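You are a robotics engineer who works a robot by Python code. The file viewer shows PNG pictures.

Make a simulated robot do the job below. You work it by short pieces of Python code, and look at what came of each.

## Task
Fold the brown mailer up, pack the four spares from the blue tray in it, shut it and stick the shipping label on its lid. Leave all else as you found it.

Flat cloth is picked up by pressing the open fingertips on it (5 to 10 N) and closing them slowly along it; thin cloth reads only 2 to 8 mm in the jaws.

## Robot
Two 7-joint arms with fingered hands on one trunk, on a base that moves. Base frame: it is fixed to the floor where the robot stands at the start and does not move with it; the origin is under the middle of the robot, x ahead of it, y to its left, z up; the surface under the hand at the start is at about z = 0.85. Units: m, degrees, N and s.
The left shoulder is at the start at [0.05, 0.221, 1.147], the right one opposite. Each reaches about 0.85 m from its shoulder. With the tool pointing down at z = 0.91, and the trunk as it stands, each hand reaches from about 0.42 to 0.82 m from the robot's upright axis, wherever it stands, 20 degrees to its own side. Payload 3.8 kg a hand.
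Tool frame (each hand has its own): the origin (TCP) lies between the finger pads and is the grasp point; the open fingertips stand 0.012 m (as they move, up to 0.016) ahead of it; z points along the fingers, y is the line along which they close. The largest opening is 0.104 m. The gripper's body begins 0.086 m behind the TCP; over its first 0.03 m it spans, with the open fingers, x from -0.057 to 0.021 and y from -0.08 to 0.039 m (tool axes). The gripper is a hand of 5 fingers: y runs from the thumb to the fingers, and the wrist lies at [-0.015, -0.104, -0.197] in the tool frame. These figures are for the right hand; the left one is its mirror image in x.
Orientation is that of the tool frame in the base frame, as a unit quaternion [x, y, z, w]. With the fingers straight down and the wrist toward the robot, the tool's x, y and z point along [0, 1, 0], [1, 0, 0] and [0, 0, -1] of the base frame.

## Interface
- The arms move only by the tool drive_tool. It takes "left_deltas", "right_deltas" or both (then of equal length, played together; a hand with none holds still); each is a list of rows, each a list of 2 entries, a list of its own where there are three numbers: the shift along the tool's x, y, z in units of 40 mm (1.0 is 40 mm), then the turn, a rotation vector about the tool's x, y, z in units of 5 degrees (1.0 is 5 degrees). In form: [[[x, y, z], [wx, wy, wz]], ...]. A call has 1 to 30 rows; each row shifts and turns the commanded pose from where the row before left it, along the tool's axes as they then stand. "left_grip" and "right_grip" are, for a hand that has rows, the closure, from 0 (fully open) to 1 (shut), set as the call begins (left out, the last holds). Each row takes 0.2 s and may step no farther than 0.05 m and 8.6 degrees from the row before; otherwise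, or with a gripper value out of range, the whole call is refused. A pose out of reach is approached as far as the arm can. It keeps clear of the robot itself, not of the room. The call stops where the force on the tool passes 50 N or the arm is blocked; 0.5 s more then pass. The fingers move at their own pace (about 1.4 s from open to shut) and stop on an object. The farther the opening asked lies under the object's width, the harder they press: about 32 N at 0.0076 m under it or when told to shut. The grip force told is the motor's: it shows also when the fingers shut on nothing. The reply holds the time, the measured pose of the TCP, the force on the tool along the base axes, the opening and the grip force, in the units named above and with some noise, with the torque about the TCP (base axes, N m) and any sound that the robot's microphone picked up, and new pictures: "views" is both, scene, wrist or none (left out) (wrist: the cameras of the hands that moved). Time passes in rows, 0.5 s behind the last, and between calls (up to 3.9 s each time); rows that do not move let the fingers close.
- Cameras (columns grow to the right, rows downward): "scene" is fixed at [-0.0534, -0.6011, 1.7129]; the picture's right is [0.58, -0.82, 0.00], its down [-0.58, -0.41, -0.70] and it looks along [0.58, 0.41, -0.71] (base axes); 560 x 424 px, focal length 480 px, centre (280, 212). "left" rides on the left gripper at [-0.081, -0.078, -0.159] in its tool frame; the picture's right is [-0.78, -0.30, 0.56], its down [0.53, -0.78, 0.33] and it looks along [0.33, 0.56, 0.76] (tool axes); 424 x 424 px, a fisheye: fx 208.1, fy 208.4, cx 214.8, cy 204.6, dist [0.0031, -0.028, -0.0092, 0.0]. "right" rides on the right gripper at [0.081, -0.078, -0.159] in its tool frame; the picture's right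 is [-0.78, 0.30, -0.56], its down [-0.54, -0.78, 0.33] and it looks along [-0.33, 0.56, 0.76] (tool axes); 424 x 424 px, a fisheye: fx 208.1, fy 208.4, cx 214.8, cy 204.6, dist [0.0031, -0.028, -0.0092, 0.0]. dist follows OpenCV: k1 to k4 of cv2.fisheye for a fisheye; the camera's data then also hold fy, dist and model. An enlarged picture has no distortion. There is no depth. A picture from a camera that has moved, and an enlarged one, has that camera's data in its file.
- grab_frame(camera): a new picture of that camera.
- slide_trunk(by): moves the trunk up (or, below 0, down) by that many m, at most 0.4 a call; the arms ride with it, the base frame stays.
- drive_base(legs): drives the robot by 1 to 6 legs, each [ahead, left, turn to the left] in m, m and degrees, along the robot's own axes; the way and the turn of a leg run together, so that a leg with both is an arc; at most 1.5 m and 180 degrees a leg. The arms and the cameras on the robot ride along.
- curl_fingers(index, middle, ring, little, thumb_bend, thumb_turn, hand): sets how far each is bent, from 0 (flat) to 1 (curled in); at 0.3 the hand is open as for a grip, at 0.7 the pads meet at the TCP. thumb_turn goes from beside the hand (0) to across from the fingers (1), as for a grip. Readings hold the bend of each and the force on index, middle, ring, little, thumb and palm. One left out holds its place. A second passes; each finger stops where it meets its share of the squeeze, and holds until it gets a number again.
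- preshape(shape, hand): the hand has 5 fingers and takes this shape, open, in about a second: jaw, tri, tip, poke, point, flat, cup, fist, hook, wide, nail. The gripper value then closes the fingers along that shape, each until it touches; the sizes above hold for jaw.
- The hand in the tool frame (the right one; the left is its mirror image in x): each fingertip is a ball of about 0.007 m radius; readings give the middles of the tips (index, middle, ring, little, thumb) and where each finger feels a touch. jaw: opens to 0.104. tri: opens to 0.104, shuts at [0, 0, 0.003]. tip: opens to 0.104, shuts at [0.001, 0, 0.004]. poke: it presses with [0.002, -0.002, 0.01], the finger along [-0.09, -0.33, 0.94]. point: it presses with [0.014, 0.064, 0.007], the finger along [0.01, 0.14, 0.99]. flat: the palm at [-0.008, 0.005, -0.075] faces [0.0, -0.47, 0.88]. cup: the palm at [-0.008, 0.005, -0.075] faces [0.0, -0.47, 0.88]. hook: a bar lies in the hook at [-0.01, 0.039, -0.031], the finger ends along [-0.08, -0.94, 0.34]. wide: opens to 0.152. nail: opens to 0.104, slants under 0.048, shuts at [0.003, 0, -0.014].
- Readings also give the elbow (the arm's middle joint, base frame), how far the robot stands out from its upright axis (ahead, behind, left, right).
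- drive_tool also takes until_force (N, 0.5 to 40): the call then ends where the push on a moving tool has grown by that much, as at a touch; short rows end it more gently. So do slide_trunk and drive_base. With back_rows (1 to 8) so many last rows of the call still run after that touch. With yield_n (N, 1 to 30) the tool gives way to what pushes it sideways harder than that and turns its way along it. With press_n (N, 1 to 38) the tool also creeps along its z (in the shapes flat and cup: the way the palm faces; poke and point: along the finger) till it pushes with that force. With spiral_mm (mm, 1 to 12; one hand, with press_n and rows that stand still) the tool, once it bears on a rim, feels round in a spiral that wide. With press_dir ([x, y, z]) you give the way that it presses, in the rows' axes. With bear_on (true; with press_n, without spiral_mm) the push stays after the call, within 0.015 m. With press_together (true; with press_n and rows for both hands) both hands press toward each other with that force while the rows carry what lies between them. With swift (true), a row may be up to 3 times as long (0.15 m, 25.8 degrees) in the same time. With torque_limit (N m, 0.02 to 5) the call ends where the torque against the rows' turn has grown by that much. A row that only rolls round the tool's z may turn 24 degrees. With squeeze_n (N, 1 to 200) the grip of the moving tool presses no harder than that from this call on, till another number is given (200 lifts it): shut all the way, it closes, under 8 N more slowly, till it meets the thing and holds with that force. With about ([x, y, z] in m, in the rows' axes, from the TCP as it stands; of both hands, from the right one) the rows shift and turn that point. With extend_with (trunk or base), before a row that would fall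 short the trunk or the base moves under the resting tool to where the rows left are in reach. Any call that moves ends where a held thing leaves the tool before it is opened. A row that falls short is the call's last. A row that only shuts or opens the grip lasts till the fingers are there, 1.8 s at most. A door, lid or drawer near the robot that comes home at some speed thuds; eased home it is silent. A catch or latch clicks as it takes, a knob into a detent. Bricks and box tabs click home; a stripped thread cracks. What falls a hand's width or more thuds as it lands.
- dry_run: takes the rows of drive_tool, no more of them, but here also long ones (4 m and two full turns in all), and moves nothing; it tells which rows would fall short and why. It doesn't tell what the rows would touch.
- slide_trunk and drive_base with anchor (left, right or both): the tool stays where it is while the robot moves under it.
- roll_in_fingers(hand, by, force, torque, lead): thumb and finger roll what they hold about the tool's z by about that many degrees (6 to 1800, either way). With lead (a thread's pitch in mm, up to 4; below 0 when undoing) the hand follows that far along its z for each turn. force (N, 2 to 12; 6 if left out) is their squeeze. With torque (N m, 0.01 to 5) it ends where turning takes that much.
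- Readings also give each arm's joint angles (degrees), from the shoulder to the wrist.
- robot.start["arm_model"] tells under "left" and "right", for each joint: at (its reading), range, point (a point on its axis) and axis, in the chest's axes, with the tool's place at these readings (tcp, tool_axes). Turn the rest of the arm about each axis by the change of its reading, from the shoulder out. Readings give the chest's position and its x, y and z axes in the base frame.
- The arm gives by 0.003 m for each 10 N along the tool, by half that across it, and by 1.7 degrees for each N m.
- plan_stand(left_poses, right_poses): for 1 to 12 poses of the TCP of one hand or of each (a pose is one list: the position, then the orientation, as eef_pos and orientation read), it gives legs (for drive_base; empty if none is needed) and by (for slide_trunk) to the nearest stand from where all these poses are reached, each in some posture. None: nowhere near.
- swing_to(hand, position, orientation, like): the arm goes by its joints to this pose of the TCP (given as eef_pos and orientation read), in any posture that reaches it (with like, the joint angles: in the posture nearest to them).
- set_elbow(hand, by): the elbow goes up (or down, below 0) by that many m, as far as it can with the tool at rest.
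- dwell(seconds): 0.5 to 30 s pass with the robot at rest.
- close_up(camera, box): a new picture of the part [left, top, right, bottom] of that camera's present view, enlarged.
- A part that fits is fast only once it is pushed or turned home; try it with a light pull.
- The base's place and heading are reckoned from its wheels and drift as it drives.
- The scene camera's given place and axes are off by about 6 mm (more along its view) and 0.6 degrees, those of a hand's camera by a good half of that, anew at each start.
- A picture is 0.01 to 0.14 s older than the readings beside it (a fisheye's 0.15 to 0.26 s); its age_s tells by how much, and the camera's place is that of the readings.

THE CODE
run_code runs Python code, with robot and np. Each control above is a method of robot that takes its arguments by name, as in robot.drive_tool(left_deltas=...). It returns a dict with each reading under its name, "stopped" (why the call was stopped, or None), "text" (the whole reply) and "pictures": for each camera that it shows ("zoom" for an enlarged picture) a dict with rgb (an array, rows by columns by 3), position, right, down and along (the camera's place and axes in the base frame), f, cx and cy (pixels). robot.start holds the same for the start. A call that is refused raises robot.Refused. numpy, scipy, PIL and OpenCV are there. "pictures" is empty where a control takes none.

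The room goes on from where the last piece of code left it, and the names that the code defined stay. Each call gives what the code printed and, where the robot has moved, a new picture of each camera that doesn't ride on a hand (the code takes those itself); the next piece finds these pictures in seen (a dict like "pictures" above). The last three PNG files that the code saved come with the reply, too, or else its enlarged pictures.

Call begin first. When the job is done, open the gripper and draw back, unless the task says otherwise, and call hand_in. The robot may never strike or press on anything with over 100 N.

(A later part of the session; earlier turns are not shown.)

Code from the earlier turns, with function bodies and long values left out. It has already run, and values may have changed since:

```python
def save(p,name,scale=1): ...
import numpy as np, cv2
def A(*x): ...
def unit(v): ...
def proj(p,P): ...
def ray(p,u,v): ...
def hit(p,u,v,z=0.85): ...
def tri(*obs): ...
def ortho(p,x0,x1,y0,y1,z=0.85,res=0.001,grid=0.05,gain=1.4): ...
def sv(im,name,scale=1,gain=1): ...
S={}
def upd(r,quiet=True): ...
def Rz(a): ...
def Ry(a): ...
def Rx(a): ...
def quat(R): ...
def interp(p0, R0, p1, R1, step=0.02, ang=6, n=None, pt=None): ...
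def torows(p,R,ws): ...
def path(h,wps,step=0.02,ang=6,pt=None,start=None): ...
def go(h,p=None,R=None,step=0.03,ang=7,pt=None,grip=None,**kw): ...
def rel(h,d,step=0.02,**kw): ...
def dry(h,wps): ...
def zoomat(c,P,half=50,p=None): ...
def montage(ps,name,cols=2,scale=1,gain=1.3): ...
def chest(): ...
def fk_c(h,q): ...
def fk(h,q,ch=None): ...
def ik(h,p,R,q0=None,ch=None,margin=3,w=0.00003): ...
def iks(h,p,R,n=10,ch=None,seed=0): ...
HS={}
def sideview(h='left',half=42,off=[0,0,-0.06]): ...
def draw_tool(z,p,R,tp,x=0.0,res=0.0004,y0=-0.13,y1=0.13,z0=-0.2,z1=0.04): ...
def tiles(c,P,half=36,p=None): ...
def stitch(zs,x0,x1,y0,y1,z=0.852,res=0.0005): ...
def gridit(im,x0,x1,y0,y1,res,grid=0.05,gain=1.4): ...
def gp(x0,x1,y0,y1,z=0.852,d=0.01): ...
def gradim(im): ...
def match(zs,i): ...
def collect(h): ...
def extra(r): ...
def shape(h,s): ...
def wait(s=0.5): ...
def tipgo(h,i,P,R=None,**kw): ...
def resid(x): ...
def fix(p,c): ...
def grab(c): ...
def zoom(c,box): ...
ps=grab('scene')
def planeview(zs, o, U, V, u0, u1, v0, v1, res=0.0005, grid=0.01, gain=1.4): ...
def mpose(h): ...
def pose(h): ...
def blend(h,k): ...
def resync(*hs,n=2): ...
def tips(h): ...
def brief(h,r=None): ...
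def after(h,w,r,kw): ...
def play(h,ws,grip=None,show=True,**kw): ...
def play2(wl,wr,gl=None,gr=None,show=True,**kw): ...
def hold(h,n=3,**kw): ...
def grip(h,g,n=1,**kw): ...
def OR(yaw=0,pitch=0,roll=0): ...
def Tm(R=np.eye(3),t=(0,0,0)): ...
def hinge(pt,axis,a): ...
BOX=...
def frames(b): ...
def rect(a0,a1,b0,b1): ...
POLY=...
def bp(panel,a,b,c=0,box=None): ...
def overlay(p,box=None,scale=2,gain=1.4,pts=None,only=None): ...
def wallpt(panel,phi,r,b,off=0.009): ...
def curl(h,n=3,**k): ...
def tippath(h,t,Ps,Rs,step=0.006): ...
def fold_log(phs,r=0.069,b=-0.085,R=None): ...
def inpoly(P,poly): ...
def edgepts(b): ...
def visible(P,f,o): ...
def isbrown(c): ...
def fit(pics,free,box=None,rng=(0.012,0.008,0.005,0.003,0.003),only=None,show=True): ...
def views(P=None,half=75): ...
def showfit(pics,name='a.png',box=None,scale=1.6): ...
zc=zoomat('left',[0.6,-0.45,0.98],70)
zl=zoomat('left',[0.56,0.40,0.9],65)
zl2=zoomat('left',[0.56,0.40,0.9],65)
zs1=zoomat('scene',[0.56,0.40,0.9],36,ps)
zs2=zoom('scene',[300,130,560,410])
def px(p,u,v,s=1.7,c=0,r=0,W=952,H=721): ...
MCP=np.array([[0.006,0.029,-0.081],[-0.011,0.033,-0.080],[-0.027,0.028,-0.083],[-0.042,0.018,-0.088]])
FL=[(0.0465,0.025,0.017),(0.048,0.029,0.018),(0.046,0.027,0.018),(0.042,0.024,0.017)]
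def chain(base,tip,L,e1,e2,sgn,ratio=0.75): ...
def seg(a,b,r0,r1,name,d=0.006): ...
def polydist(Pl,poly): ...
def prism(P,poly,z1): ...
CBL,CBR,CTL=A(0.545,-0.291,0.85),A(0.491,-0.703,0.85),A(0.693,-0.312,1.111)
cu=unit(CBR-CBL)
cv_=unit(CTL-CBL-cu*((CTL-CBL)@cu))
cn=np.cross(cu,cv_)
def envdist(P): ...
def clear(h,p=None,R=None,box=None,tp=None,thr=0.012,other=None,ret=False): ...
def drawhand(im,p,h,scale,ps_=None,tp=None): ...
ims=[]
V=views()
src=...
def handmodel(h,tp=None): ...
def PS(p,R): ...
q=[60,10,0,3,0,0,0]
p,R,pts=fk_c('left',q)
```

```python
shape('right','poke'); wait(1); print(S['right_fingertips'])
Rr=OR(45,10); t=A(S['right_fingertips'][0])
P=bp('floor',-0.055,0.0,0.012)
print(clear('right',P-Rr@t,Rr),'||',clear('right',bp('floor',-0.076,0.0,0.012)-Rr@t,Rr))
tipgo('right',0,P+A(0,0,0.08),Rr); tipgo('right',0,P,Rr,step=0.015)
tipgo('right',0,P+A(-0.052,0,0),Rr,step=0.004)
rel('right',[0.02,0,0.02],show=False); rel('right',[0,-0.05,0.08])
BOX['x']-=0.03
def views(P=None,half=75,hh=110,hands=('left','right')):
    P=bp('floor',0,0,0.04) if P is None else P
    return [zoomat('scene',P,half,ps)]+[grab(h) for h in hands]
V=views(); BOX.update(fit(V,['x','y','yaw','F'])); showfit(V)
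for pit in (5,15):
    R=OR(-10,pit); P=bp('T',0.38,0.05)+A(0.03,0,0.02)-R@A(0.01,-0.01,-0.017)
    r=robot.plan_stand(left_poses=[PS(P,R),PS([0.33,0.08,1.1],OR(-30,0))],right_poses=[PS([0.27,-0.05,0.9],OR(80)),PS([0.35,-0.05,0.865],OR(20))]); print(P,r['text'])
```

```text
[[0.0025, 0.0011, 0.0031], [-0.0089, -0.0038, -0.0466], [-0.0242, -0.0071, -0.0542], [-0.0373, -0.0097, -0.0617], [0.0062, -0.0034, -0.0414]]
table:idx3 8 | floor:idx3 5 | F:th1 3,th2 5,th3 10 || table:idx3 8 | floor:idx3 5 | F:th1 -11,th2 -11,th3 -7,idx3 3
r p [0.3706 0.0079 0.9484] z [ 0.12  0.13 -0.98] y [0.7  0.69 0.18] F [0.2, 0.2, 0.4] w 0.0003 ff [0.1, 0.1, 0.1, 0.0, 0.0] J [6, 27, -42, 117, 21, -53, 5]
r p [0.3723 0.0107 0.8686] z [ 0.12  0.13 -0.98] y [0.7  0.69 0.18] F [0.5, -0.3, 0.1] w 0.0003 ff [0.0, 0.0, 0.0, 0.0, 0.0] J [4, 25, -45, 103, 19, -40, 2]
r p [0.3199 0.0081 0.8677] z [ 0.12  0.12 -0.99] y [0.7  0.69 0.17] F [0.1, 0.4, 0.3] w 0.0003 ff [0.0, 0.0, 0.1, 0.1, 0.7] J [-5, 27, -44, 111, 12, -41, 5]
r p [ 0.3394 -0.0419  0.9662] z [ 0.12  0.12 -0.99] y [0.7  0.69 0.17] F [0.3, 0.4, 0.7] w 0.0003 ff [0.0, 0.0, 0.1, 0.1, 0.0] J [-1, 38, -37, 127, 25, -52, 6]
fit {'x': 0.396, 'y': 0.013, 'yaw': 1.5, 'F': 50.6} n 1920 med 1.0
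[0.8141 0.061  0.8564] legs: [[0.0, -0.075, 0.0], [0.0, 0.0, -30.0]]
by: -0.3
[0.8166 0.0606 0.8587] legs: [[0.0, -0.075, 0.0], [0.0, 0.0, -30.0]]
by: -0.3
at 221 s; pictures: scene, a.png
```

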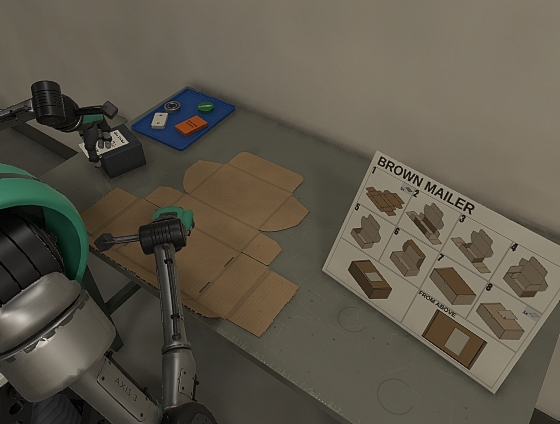

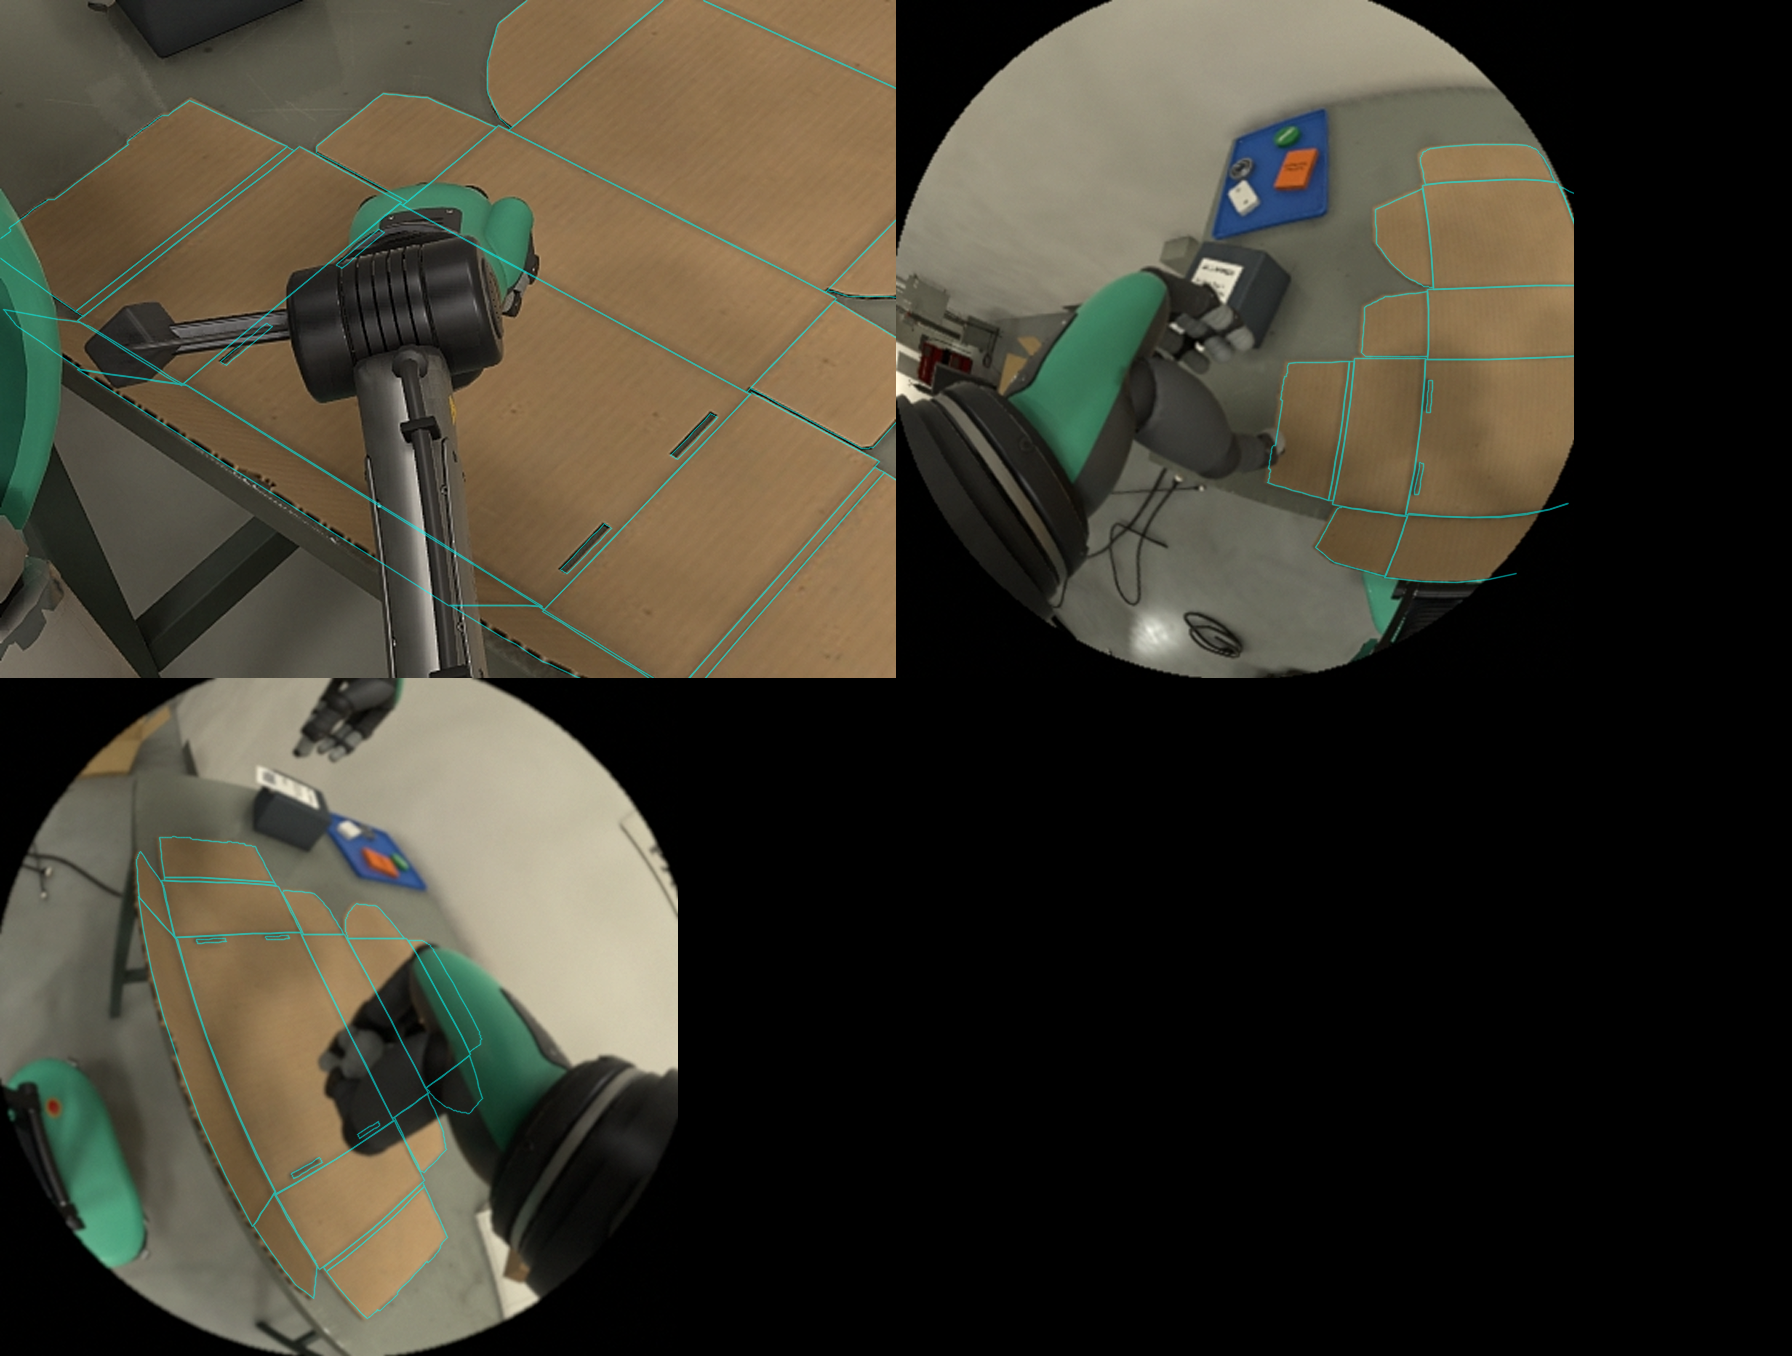

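```python
rel('right',[0,-0.02,0.02],show=False)
shape('right','nail'); grip('right',0.0)
curl('right',index=0.93,thumb_bend=0.0,thumb_turn=1.0); print(S['right_fingertips'],S['right_bend'])
Pt,rr,nm=handmodel('right')
for k in ('idx2','mid2','ring2','lit2'): print(k,Pt[[i for i,n in enumerate(nm) if n==k]][[0,-1]].tolist())
Rr=OR(85,0); t=A(-0.010,0.015,-0.032)
E=bp('F',-0.161,-0.05); print(E)
print(clear('right',E+A(0,0,0.01)-Rr@t,Rr,thr=0.02))
print(dry('right',[(E+A(0,0,0.04)-Rr@t,Rr),(E+A(-0.025,0,-0.04)-Rr@t,Rr)]))
```

```text
r p [ 0.3406 -0.0597  0.9853] z [ 0.12  0.12 -0.99] y [0.7  0.69 0.17] F [0.1, 1.0, -0.4] w 0.1037 ff [0.0, 0.0, 0.0, 0.0, 0.0] J [-2, 43, -34, 130, 30, -53, 6]
[[0.0041, -0.0165, -0.0325], [-0.0089, -0.0038, -0.0466], [-0.0242, -0.0071, -0.0542], [-0.0357, -0.008, -0.0611], [0.0027, -0.0783, -0.0068]] [0.88, 0.93, 0.95, 0.96, 0.0, 0.96]
idx2 [[0.004913439629243402, 0.022477317824161725, -0.034972573352470566], [0.004268100092617657, -0.0007769065093446818, -0.025816996498474618]]
mid2 [[-0.009650212482323055, 0.03340840406891823, -0.03202072030789108], [-0.008705171822695831, 0.0044565901358088154, -0.03064254465353379]]
ring2 [[-0.025142613101633807, 0.026739422088931465, -0.03705480376317995], [-0.023881815425506037, -0.0002237465466158467, -0.037685617801473587]]
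lit2 [[-0.037506556506302656, 0.022552166198955493, -0.04648991991737384], [-0.03462377279331257, -0.001260909327180492, -0.04569809162117405]]
[ 0.2665 -0.0404  0.9143]
F:mid3 1,mid2 1,mid1 2,idx2 7 | FR:th3 14,th2 15
every row is in reach
right fingertips at the last pose, as now bent (base frame): [[0.223, -0.072, 0.875], [0.237, -0.06, 0.89], [0.253, -0.064, 0.898], [0.264, -0.066, 0.904], [0.22, -0.133, 0.85]]
at 227 s; pictures: scene
```

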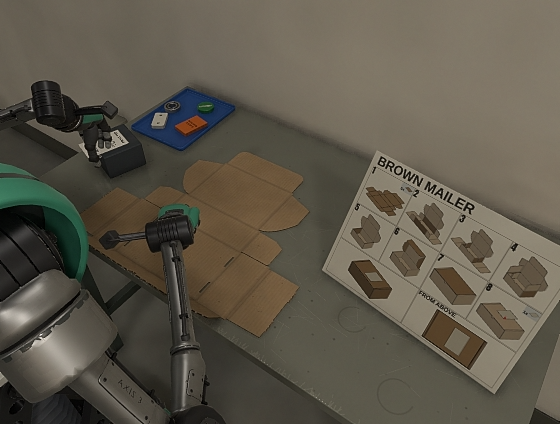

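```python
curl('right',index=1.0,thumb_bend=0.2,thumb_turn=0.55); print(S['right_fingertips'],S['right_bend'])
t=A(-0.003,0.005,-0.022)
def edgeF(ph,b=-0.03):
    bx=dict(BOX); bx['F']=ph; return bp('F',-0.161,b,-0.001,bx)
go('right',edgeF(51)+A(0,0,0.03)-Rr@t,Rr)
print(clear('right',thr=0.03))
for phs in ([51],[45,40],[35,30],[25,20]):
    play('right',tippath('right',t,[edgeF(p_) for p_ in phs],Rr,step=0.004)); print(S.get('right_touch'))
V=views(half=110); showfit(V)
```

```text
[[0.0054, -0.006, -0.0575], [-0.0089, -0.0038, -0.0466], [-0.0242, -0.0071, -0.0542], [-0.0357, -0.008, -0.0611], [0.0655, -0.0647, -0.0204]] [1.0, 0.93, 0.95, 0.96, 0.17, 0.54]
r p [ 0.2611 -0.0239  0.9226] z [ 0.  0. -1.] y [0.08 1.   0.  ] F [-0.8, -0.5, 0.1] w 0.0769 ff [0.0, 0.0, 0.0, 0.1, 0.1] J [13, 42, -53, 121, 54, -59, -32]

r p [ 0.2608 -0.0265  0.8924] z [ 0.  0. -1.] y [0.09 1.   0.  ] F [0.2, -0.6, 0.5] w 0.0769 ff [0.0, 0.0, 0.0, 0.0, 0.0] J [12, 42, -54, 116, 53, -55, -35]
[None, None, None, None, [0.0057, -0.0506, -0.0473]]
r p [ 0.2496 -0.0264  0.8802] z [ 0.  0. -1.] y [0.09 1.   0.  ] F [0.8, 1.1, 0.9] w 0.0772 ff [0.1, 1.1, 0.0, 0.1, 0.0] J [10, 42, -55, 116, 51, -54, -35]
[None, [-0.0052, 0.0023, -0.0253], None, None, None]
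r p [ 0.2429 -0.0261  0.8721] z [ 0.  0. -1.] y [0.09 1.   0.  ] F [1.7, 0.2, 1.2] w 0.0772 ff [0.0, 1.5, 0.1, 0.0, 0.0] J [9, 42, -56, 115, 50, -52, -35]
[None, [-0.005, 0.0024, -0.0247], None, None, None]
r p [ 0.2361 -0.0274  0.8575] z [ 0.  0. -1.] y [0.09 1.   0.  ] F [0.8, 0.6, 1.4] w 0.0772 ff [0.1, 1.5, 0.1, 0.0, 0.0] J [8, 42, -57, 114, 50, -50, -36]
[None, [-0.0074, 0.0039, -0.0238], None, None, None]
at 238 s; pictures: scene, a.png
```

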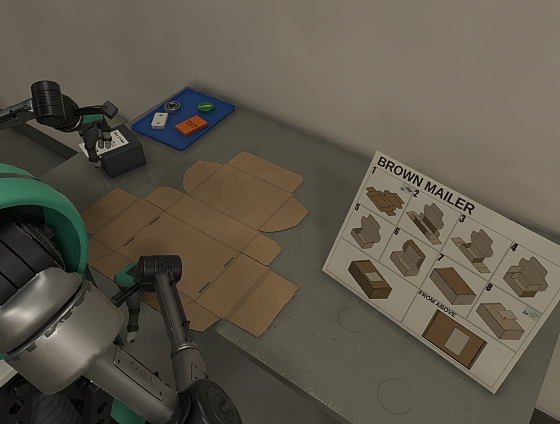

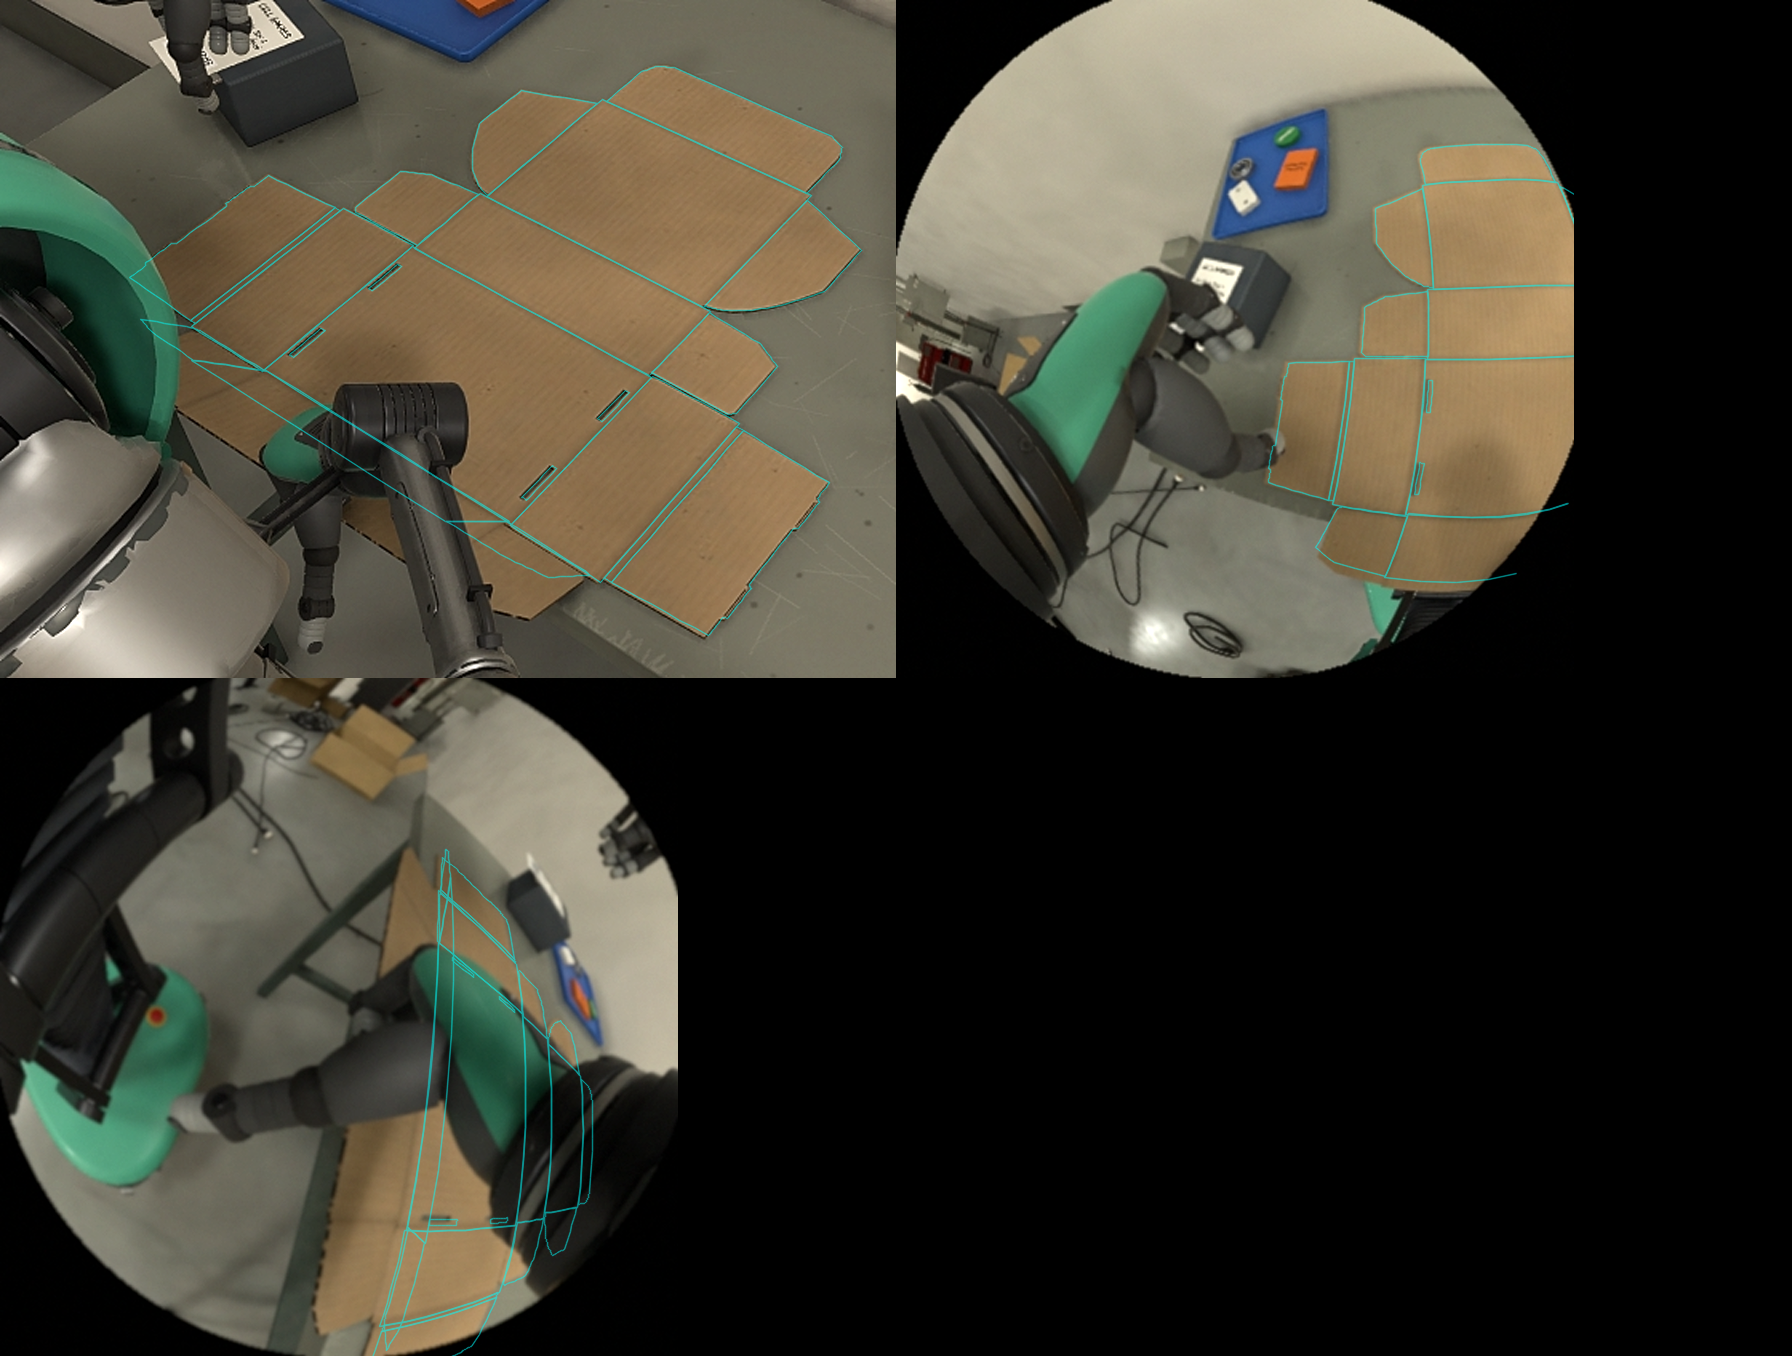

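```python
pr=V[2]
for u,v in [(225,770-678),(170,990-678),(205,1030-678),(130,900-678)]:
    d=ray(pr,u/1.6,v/1.6); o=pr['position']; print([np.round(o+d*(yy-o[1])/d[1],3) for yy in (0.0,0.08)])
rel('right',[0.0,0,0.08],show=False)
go('right',[0.33,-0.1,0.98],OR(50,10))
curl('right',index=0.15,middle=0.15,ring=0.15,little=0.15,thumb_bend=0.3,thumb_turn=0.0); print(S['right_fingertips'])
BOX['F']=30
V=views(half=110); BOX.update(fit(V,['x','y','yaw','F'])); showfit(V)
Rr=OR(55,24); t=A(S['right_fingertips'][1])
for dx in (0,-0.07):
    bx=dict(BOX); bx['x']+=dx; P=bp('floor',0.04,0.0,0.008,bx); print(clear('right',P-Rr@t,Rr,box=bx,thr=0.02)); print(dry('right',[(P-Rr@t,Rr)]))
```

```text
[array([0.116, 0.   , 0.958]), array([0.088, 0.08 , 0.91 ])]
[array([0.127, 0.   , 0.783]), array([0.109, 0.08 , 0.588])]
[array([0.167, 0.   , 0.741]), array([0.181, 0.08 , 0.511])]
[array([0.088, 0.   , 0.862]), array([0.037, 0.08 , 0.734])]
r p [ 0.3318 -0.102   0.9823] z [ 0.11  0.13 -0.99] y [0.63 0.76 0.17] F [-0.8, -0.8, -0.5] w 0.0772 ff [0.0, 0.1, 0.0, 0.0, 0.1] J [-4, 55, -31, 131, 43, -44, -1]
[[0.0065, 0.0601, -0.002], [-0.0115, 0.0845, -0.0028], [-0.0296, 0.0705, -0.0058], [-0.047, 0.065, -0.0254], [0.1075, -0.0279, -0.0796]]
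fit {'x': 0.3957, 'y': 0.0128, 'yaw': 1.3, 'F': 33.5} n 2196 med 1.27
table:idx3 -7,ring3 1,mid3 4,idx2 8 | floor:idx3 -6,ring3 -2,mid3 1,idx2 6 | F:th3 -7,th2 1,th1 17
every row is in reach
right fingertips at the last pose, as now bent (base frame): [[0.408, 0.007, 0.85], [0.434, 0.014, 0.86], [0.442, -0.008, 0.858], [0.449, -0.029, 0.873], [0.26, -0.028, 0.885]]
table:idx3 -7,ring3 1,mid3 4,idx2 8 | floor:idx3 -6,ring3 -2,mid3 1,idx2 6 | F:th3 -7,th2 1,th1 17
every row is in reach
right fingertips at the last pose, as now bent (base frame): [[0.338, 0.007, 0.85], [0.364, 0.014, 0.86], [0.372, -0.008, 0.857], [0.379, -0.029, 0.872], [0.19, -0.027, 0.885]]
at 244 s; pictures: scene, a.png
```

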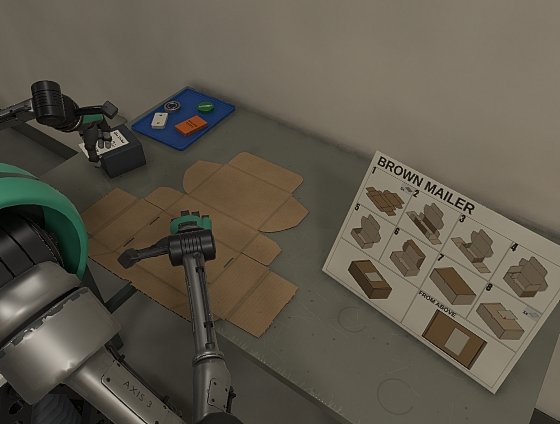

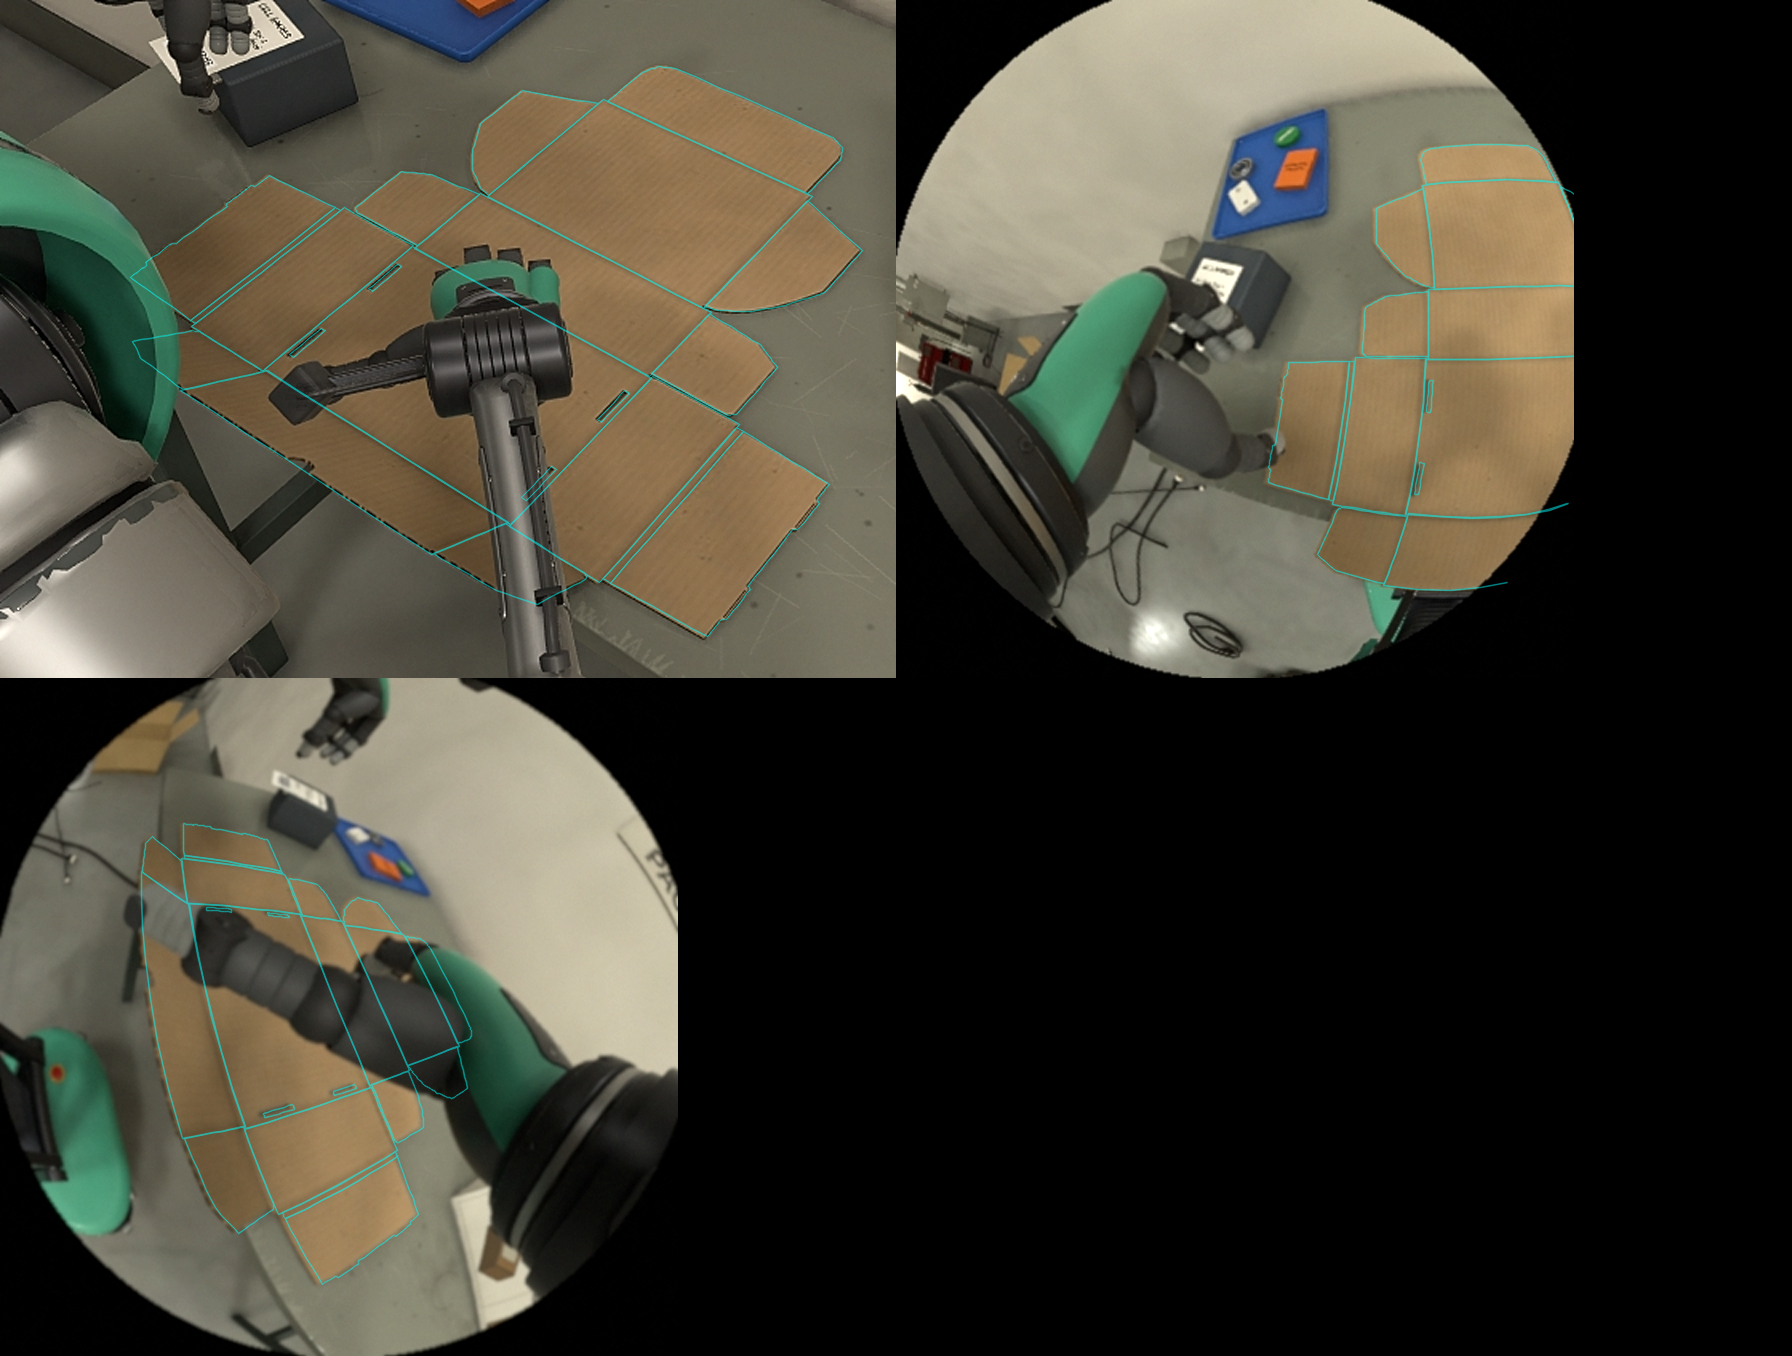

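```python
def curl(h,n=6,**k):
    prev=None
    for i in range(n):
        r=upd(robot.curl_fingers(hand=h,**k)); extra(r)
        cur=A(S[h+'_fingertips'])
        if prev is not None and np.abs(cur-prev).max()<0.0015: break
        prev=cur
    return r
curl('right',index=0.12,middle=0.12,ring=0.12,little=0.12,thumb_bend=0.0,thumb_turn=0.0); print(S['right_fingertips'],S['right_bend'])
t=A(S['right_fingertips'][1])
for Rr in [OR(55,20),OR(35,20),OR(90,20)]:
  for dx in (-0.07,):
    bx=dict(BOX); bx['x']+=dx; P=bp('floor',0.06,0.0,0.008,bx); print(clear('right',P-Rr@t,Rr,box=bx,thr=0.02)); print(dry('right',[(P-Rr@t,Rr)]))
```

```text
[[0.0083, 0.0828, -0.0107], [-0.0105, 0.0897, -0.0055], [-0.0312, 0.0836, -0.0113], [-0.049, 0.0696, -0.029], [0.1068, -0.0463, -0.0899]] [0.12, 0.12, 0.12, 0.11, 0.01, 0.0]
table:mid3 4,idx3 6,ring3 7,idx2 15 | floor:mid3 1,idx3 4,ring3 4,idx2 12 | F:th3 1,th2 13 | B:ring3 7,mid3 14,lit3 17
every row is in reach
right fingertips at the last pose, as now bent (base frame): [[0.365, 0.019, 0.863], [0.385, 0.013, 0.86], [0.398, -0.003, 0.863], [0.401, -0.03, 0.875], [0.199, -0.046, 0.893]]
table:mid3 4,idx3 6,ring3 7,idx2 15 | floor:mid3 1,idx3 4,ring3 4,idx2 12 | F:th3 -4,th2 6,th1 19 | B:ring3 12,mid3 14
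every row is in reach
right fingertips at the last pose, as now bent (base frame): [[0.367, 0.026, 0.863], [0.385, 0.013, 0.86], [0.391, -0.007, 0.863], [0.385, -0.033, 0.875], [0.19, 0.021, 0.893]]
table:mid3 4,idx3 6,ring3 7,idx2 15 | floor:mid3 1,idx3 4,ring3 4,idx2 12 | B:ring3 4,mid3 14,ring2 15,lit3 16
every row is in reach
right fingertips at the last pose, as now bent (base frame): [[0.366, 0.006, 0.863], [0.386, 0.013, 0.86], [0.406, 0.007, 0.863], [0.424, -0.012, 0.875], [0.268, -0.142, 0.893]]
at 246 s; pictures: scene
```

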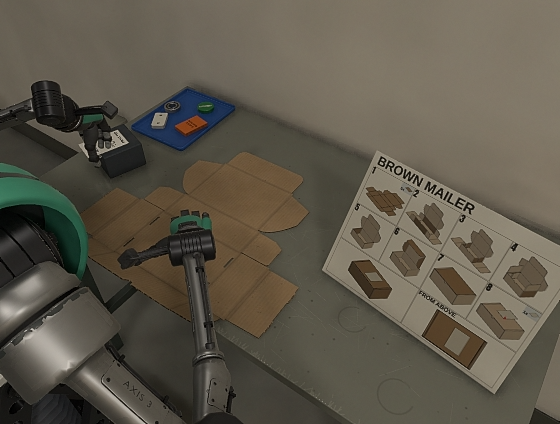

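```python
Rr=OR(60,22); P=bp('floor',0.095,0.0,0.012)
print(clear('right',P-Rr@t,Rr))
tipgo('right',1,P+A(0,0,0.04),Rr); tipgo('right',1,P,Rr,step=0.015)
dn=(Rr.T@A(0,0,-1)).tolist()
hold('right',5,press_n=7,press_dir=dn); print(S['right_touch'])
rel('right',[-0.05,0,0],step=0.004,press_n=7,press_dir=dn)
BOX['x']-=0.04
V=views(half=110); BOX.update(fit(V,['x','y','yaw','F'],rng=(0.02,0.012,0.008,0.005,0.003))); showfit(V)
```

```text
table:mid3 8,idx3 10,ring3 11 | floor:idx3 7,mid3 11 | B:mid3 5,ring3 8,idx3 8
r p [ 0.4405 -0.0499  0.8659] z [ 0.19  0.32 -0.93] y [0.47 0.8  0.37] F [0.2, 0.1, -0.1] w 0.1651 ff [0.1, 0.0, 0.0, 0.1, 0.0] J [17, 35, -47, 85, 88, -27, -61]
r p [ 0.4392 -0.0497  0.826 ] z [ 0.18  0.33 -0.93] y [0.46 0.81 0.37] F [0.1, -0.2, 0.7] w 0.1651 ff [0.0, 0.0, 0.1, 0.0, 0.0] J [16, 29, -45, 76, 95, -29, -75]
r p [ 0.441  -0.0503  0.8174] z [ 0.19  0.34 -0.92] y [0.46 0.8  0.39] F [0.4, -0.2, 5.6] w 0.1652 ff [0.0, 5.4, 0.0, 0.0, 0.0] J [15, 27, -43, 73, 98, -30, -80]
[None, [-0.0095, 0.088, -0.0012], None, None, None]
r p [ 0.3924 -0.0486  0.8164] z [ 0.19  0.33 -0.92] y [0.46 0.8  0.39] F [3.1, 0.2, 6.6] w 0.1627 ff [1.1, 4.5, 1.0, 0.1, 0.1] J [8, 32, -44, 83, 95, -25, -76]
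fit {'x': 0.3768, 'y': 0.0121, 'yaw': 1.7, 'F': 35.2} n 2106 med 1.16
at 254 s; pictures: scene, a.png
```

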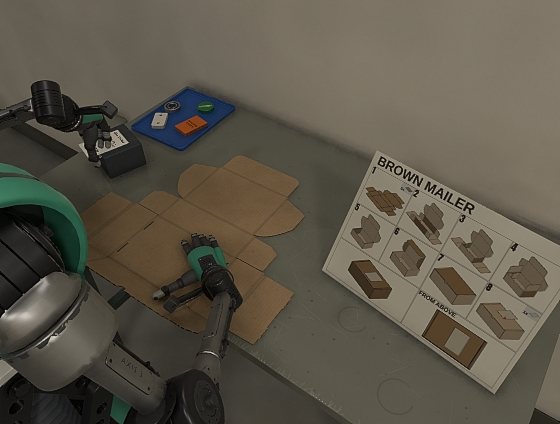

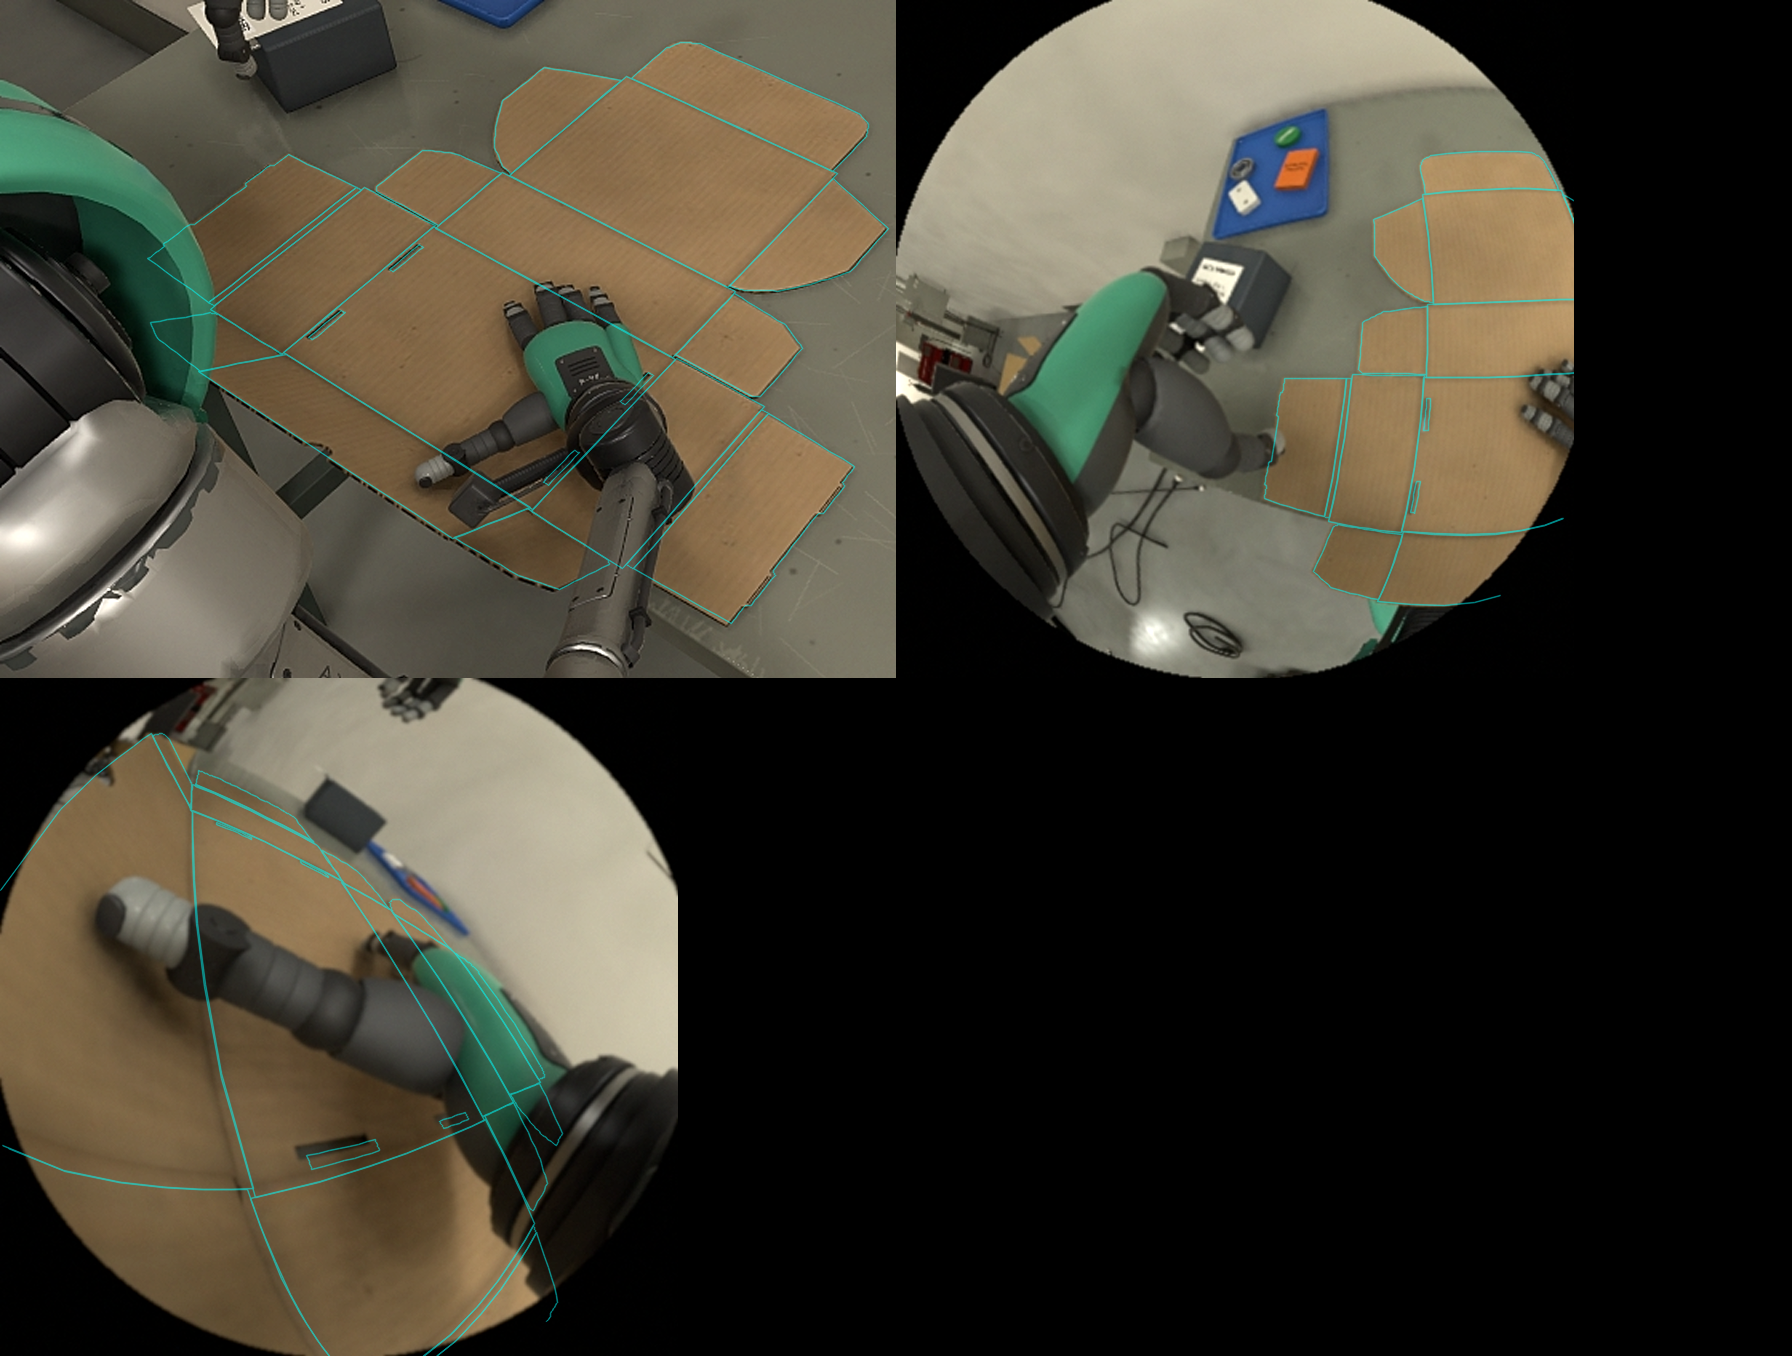

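```python
rel('right',[-0.05,0,0],step=0.004,press_n=8,press_dir=dn)
BOX['x']-=0.035
V=views(half=110); BOX.update(fit(V[:2],['x','y','yaw','F'],rng=(0.02,0.012,0.008,0.005,0.003))); showfit(V)
```

```text
r p [ 0.3421 -0.0493  0.8148] z [ 0.19  0.34 -0.92] y [0.47 0.79 0.39] F [0.4, -1.1, 5.3] w 0.1683 ff [0.5, 1.9, 1.5, 0.0, 1.8] J [0, 36, -44, 92, 92, -20, -74]
fit {'x': 0.3536, 'y': 0.0123, 'yaw': 2.8, 'F': 11.8} n 1576 med 0.97
at 257 s; pictures: scene, a.png
```

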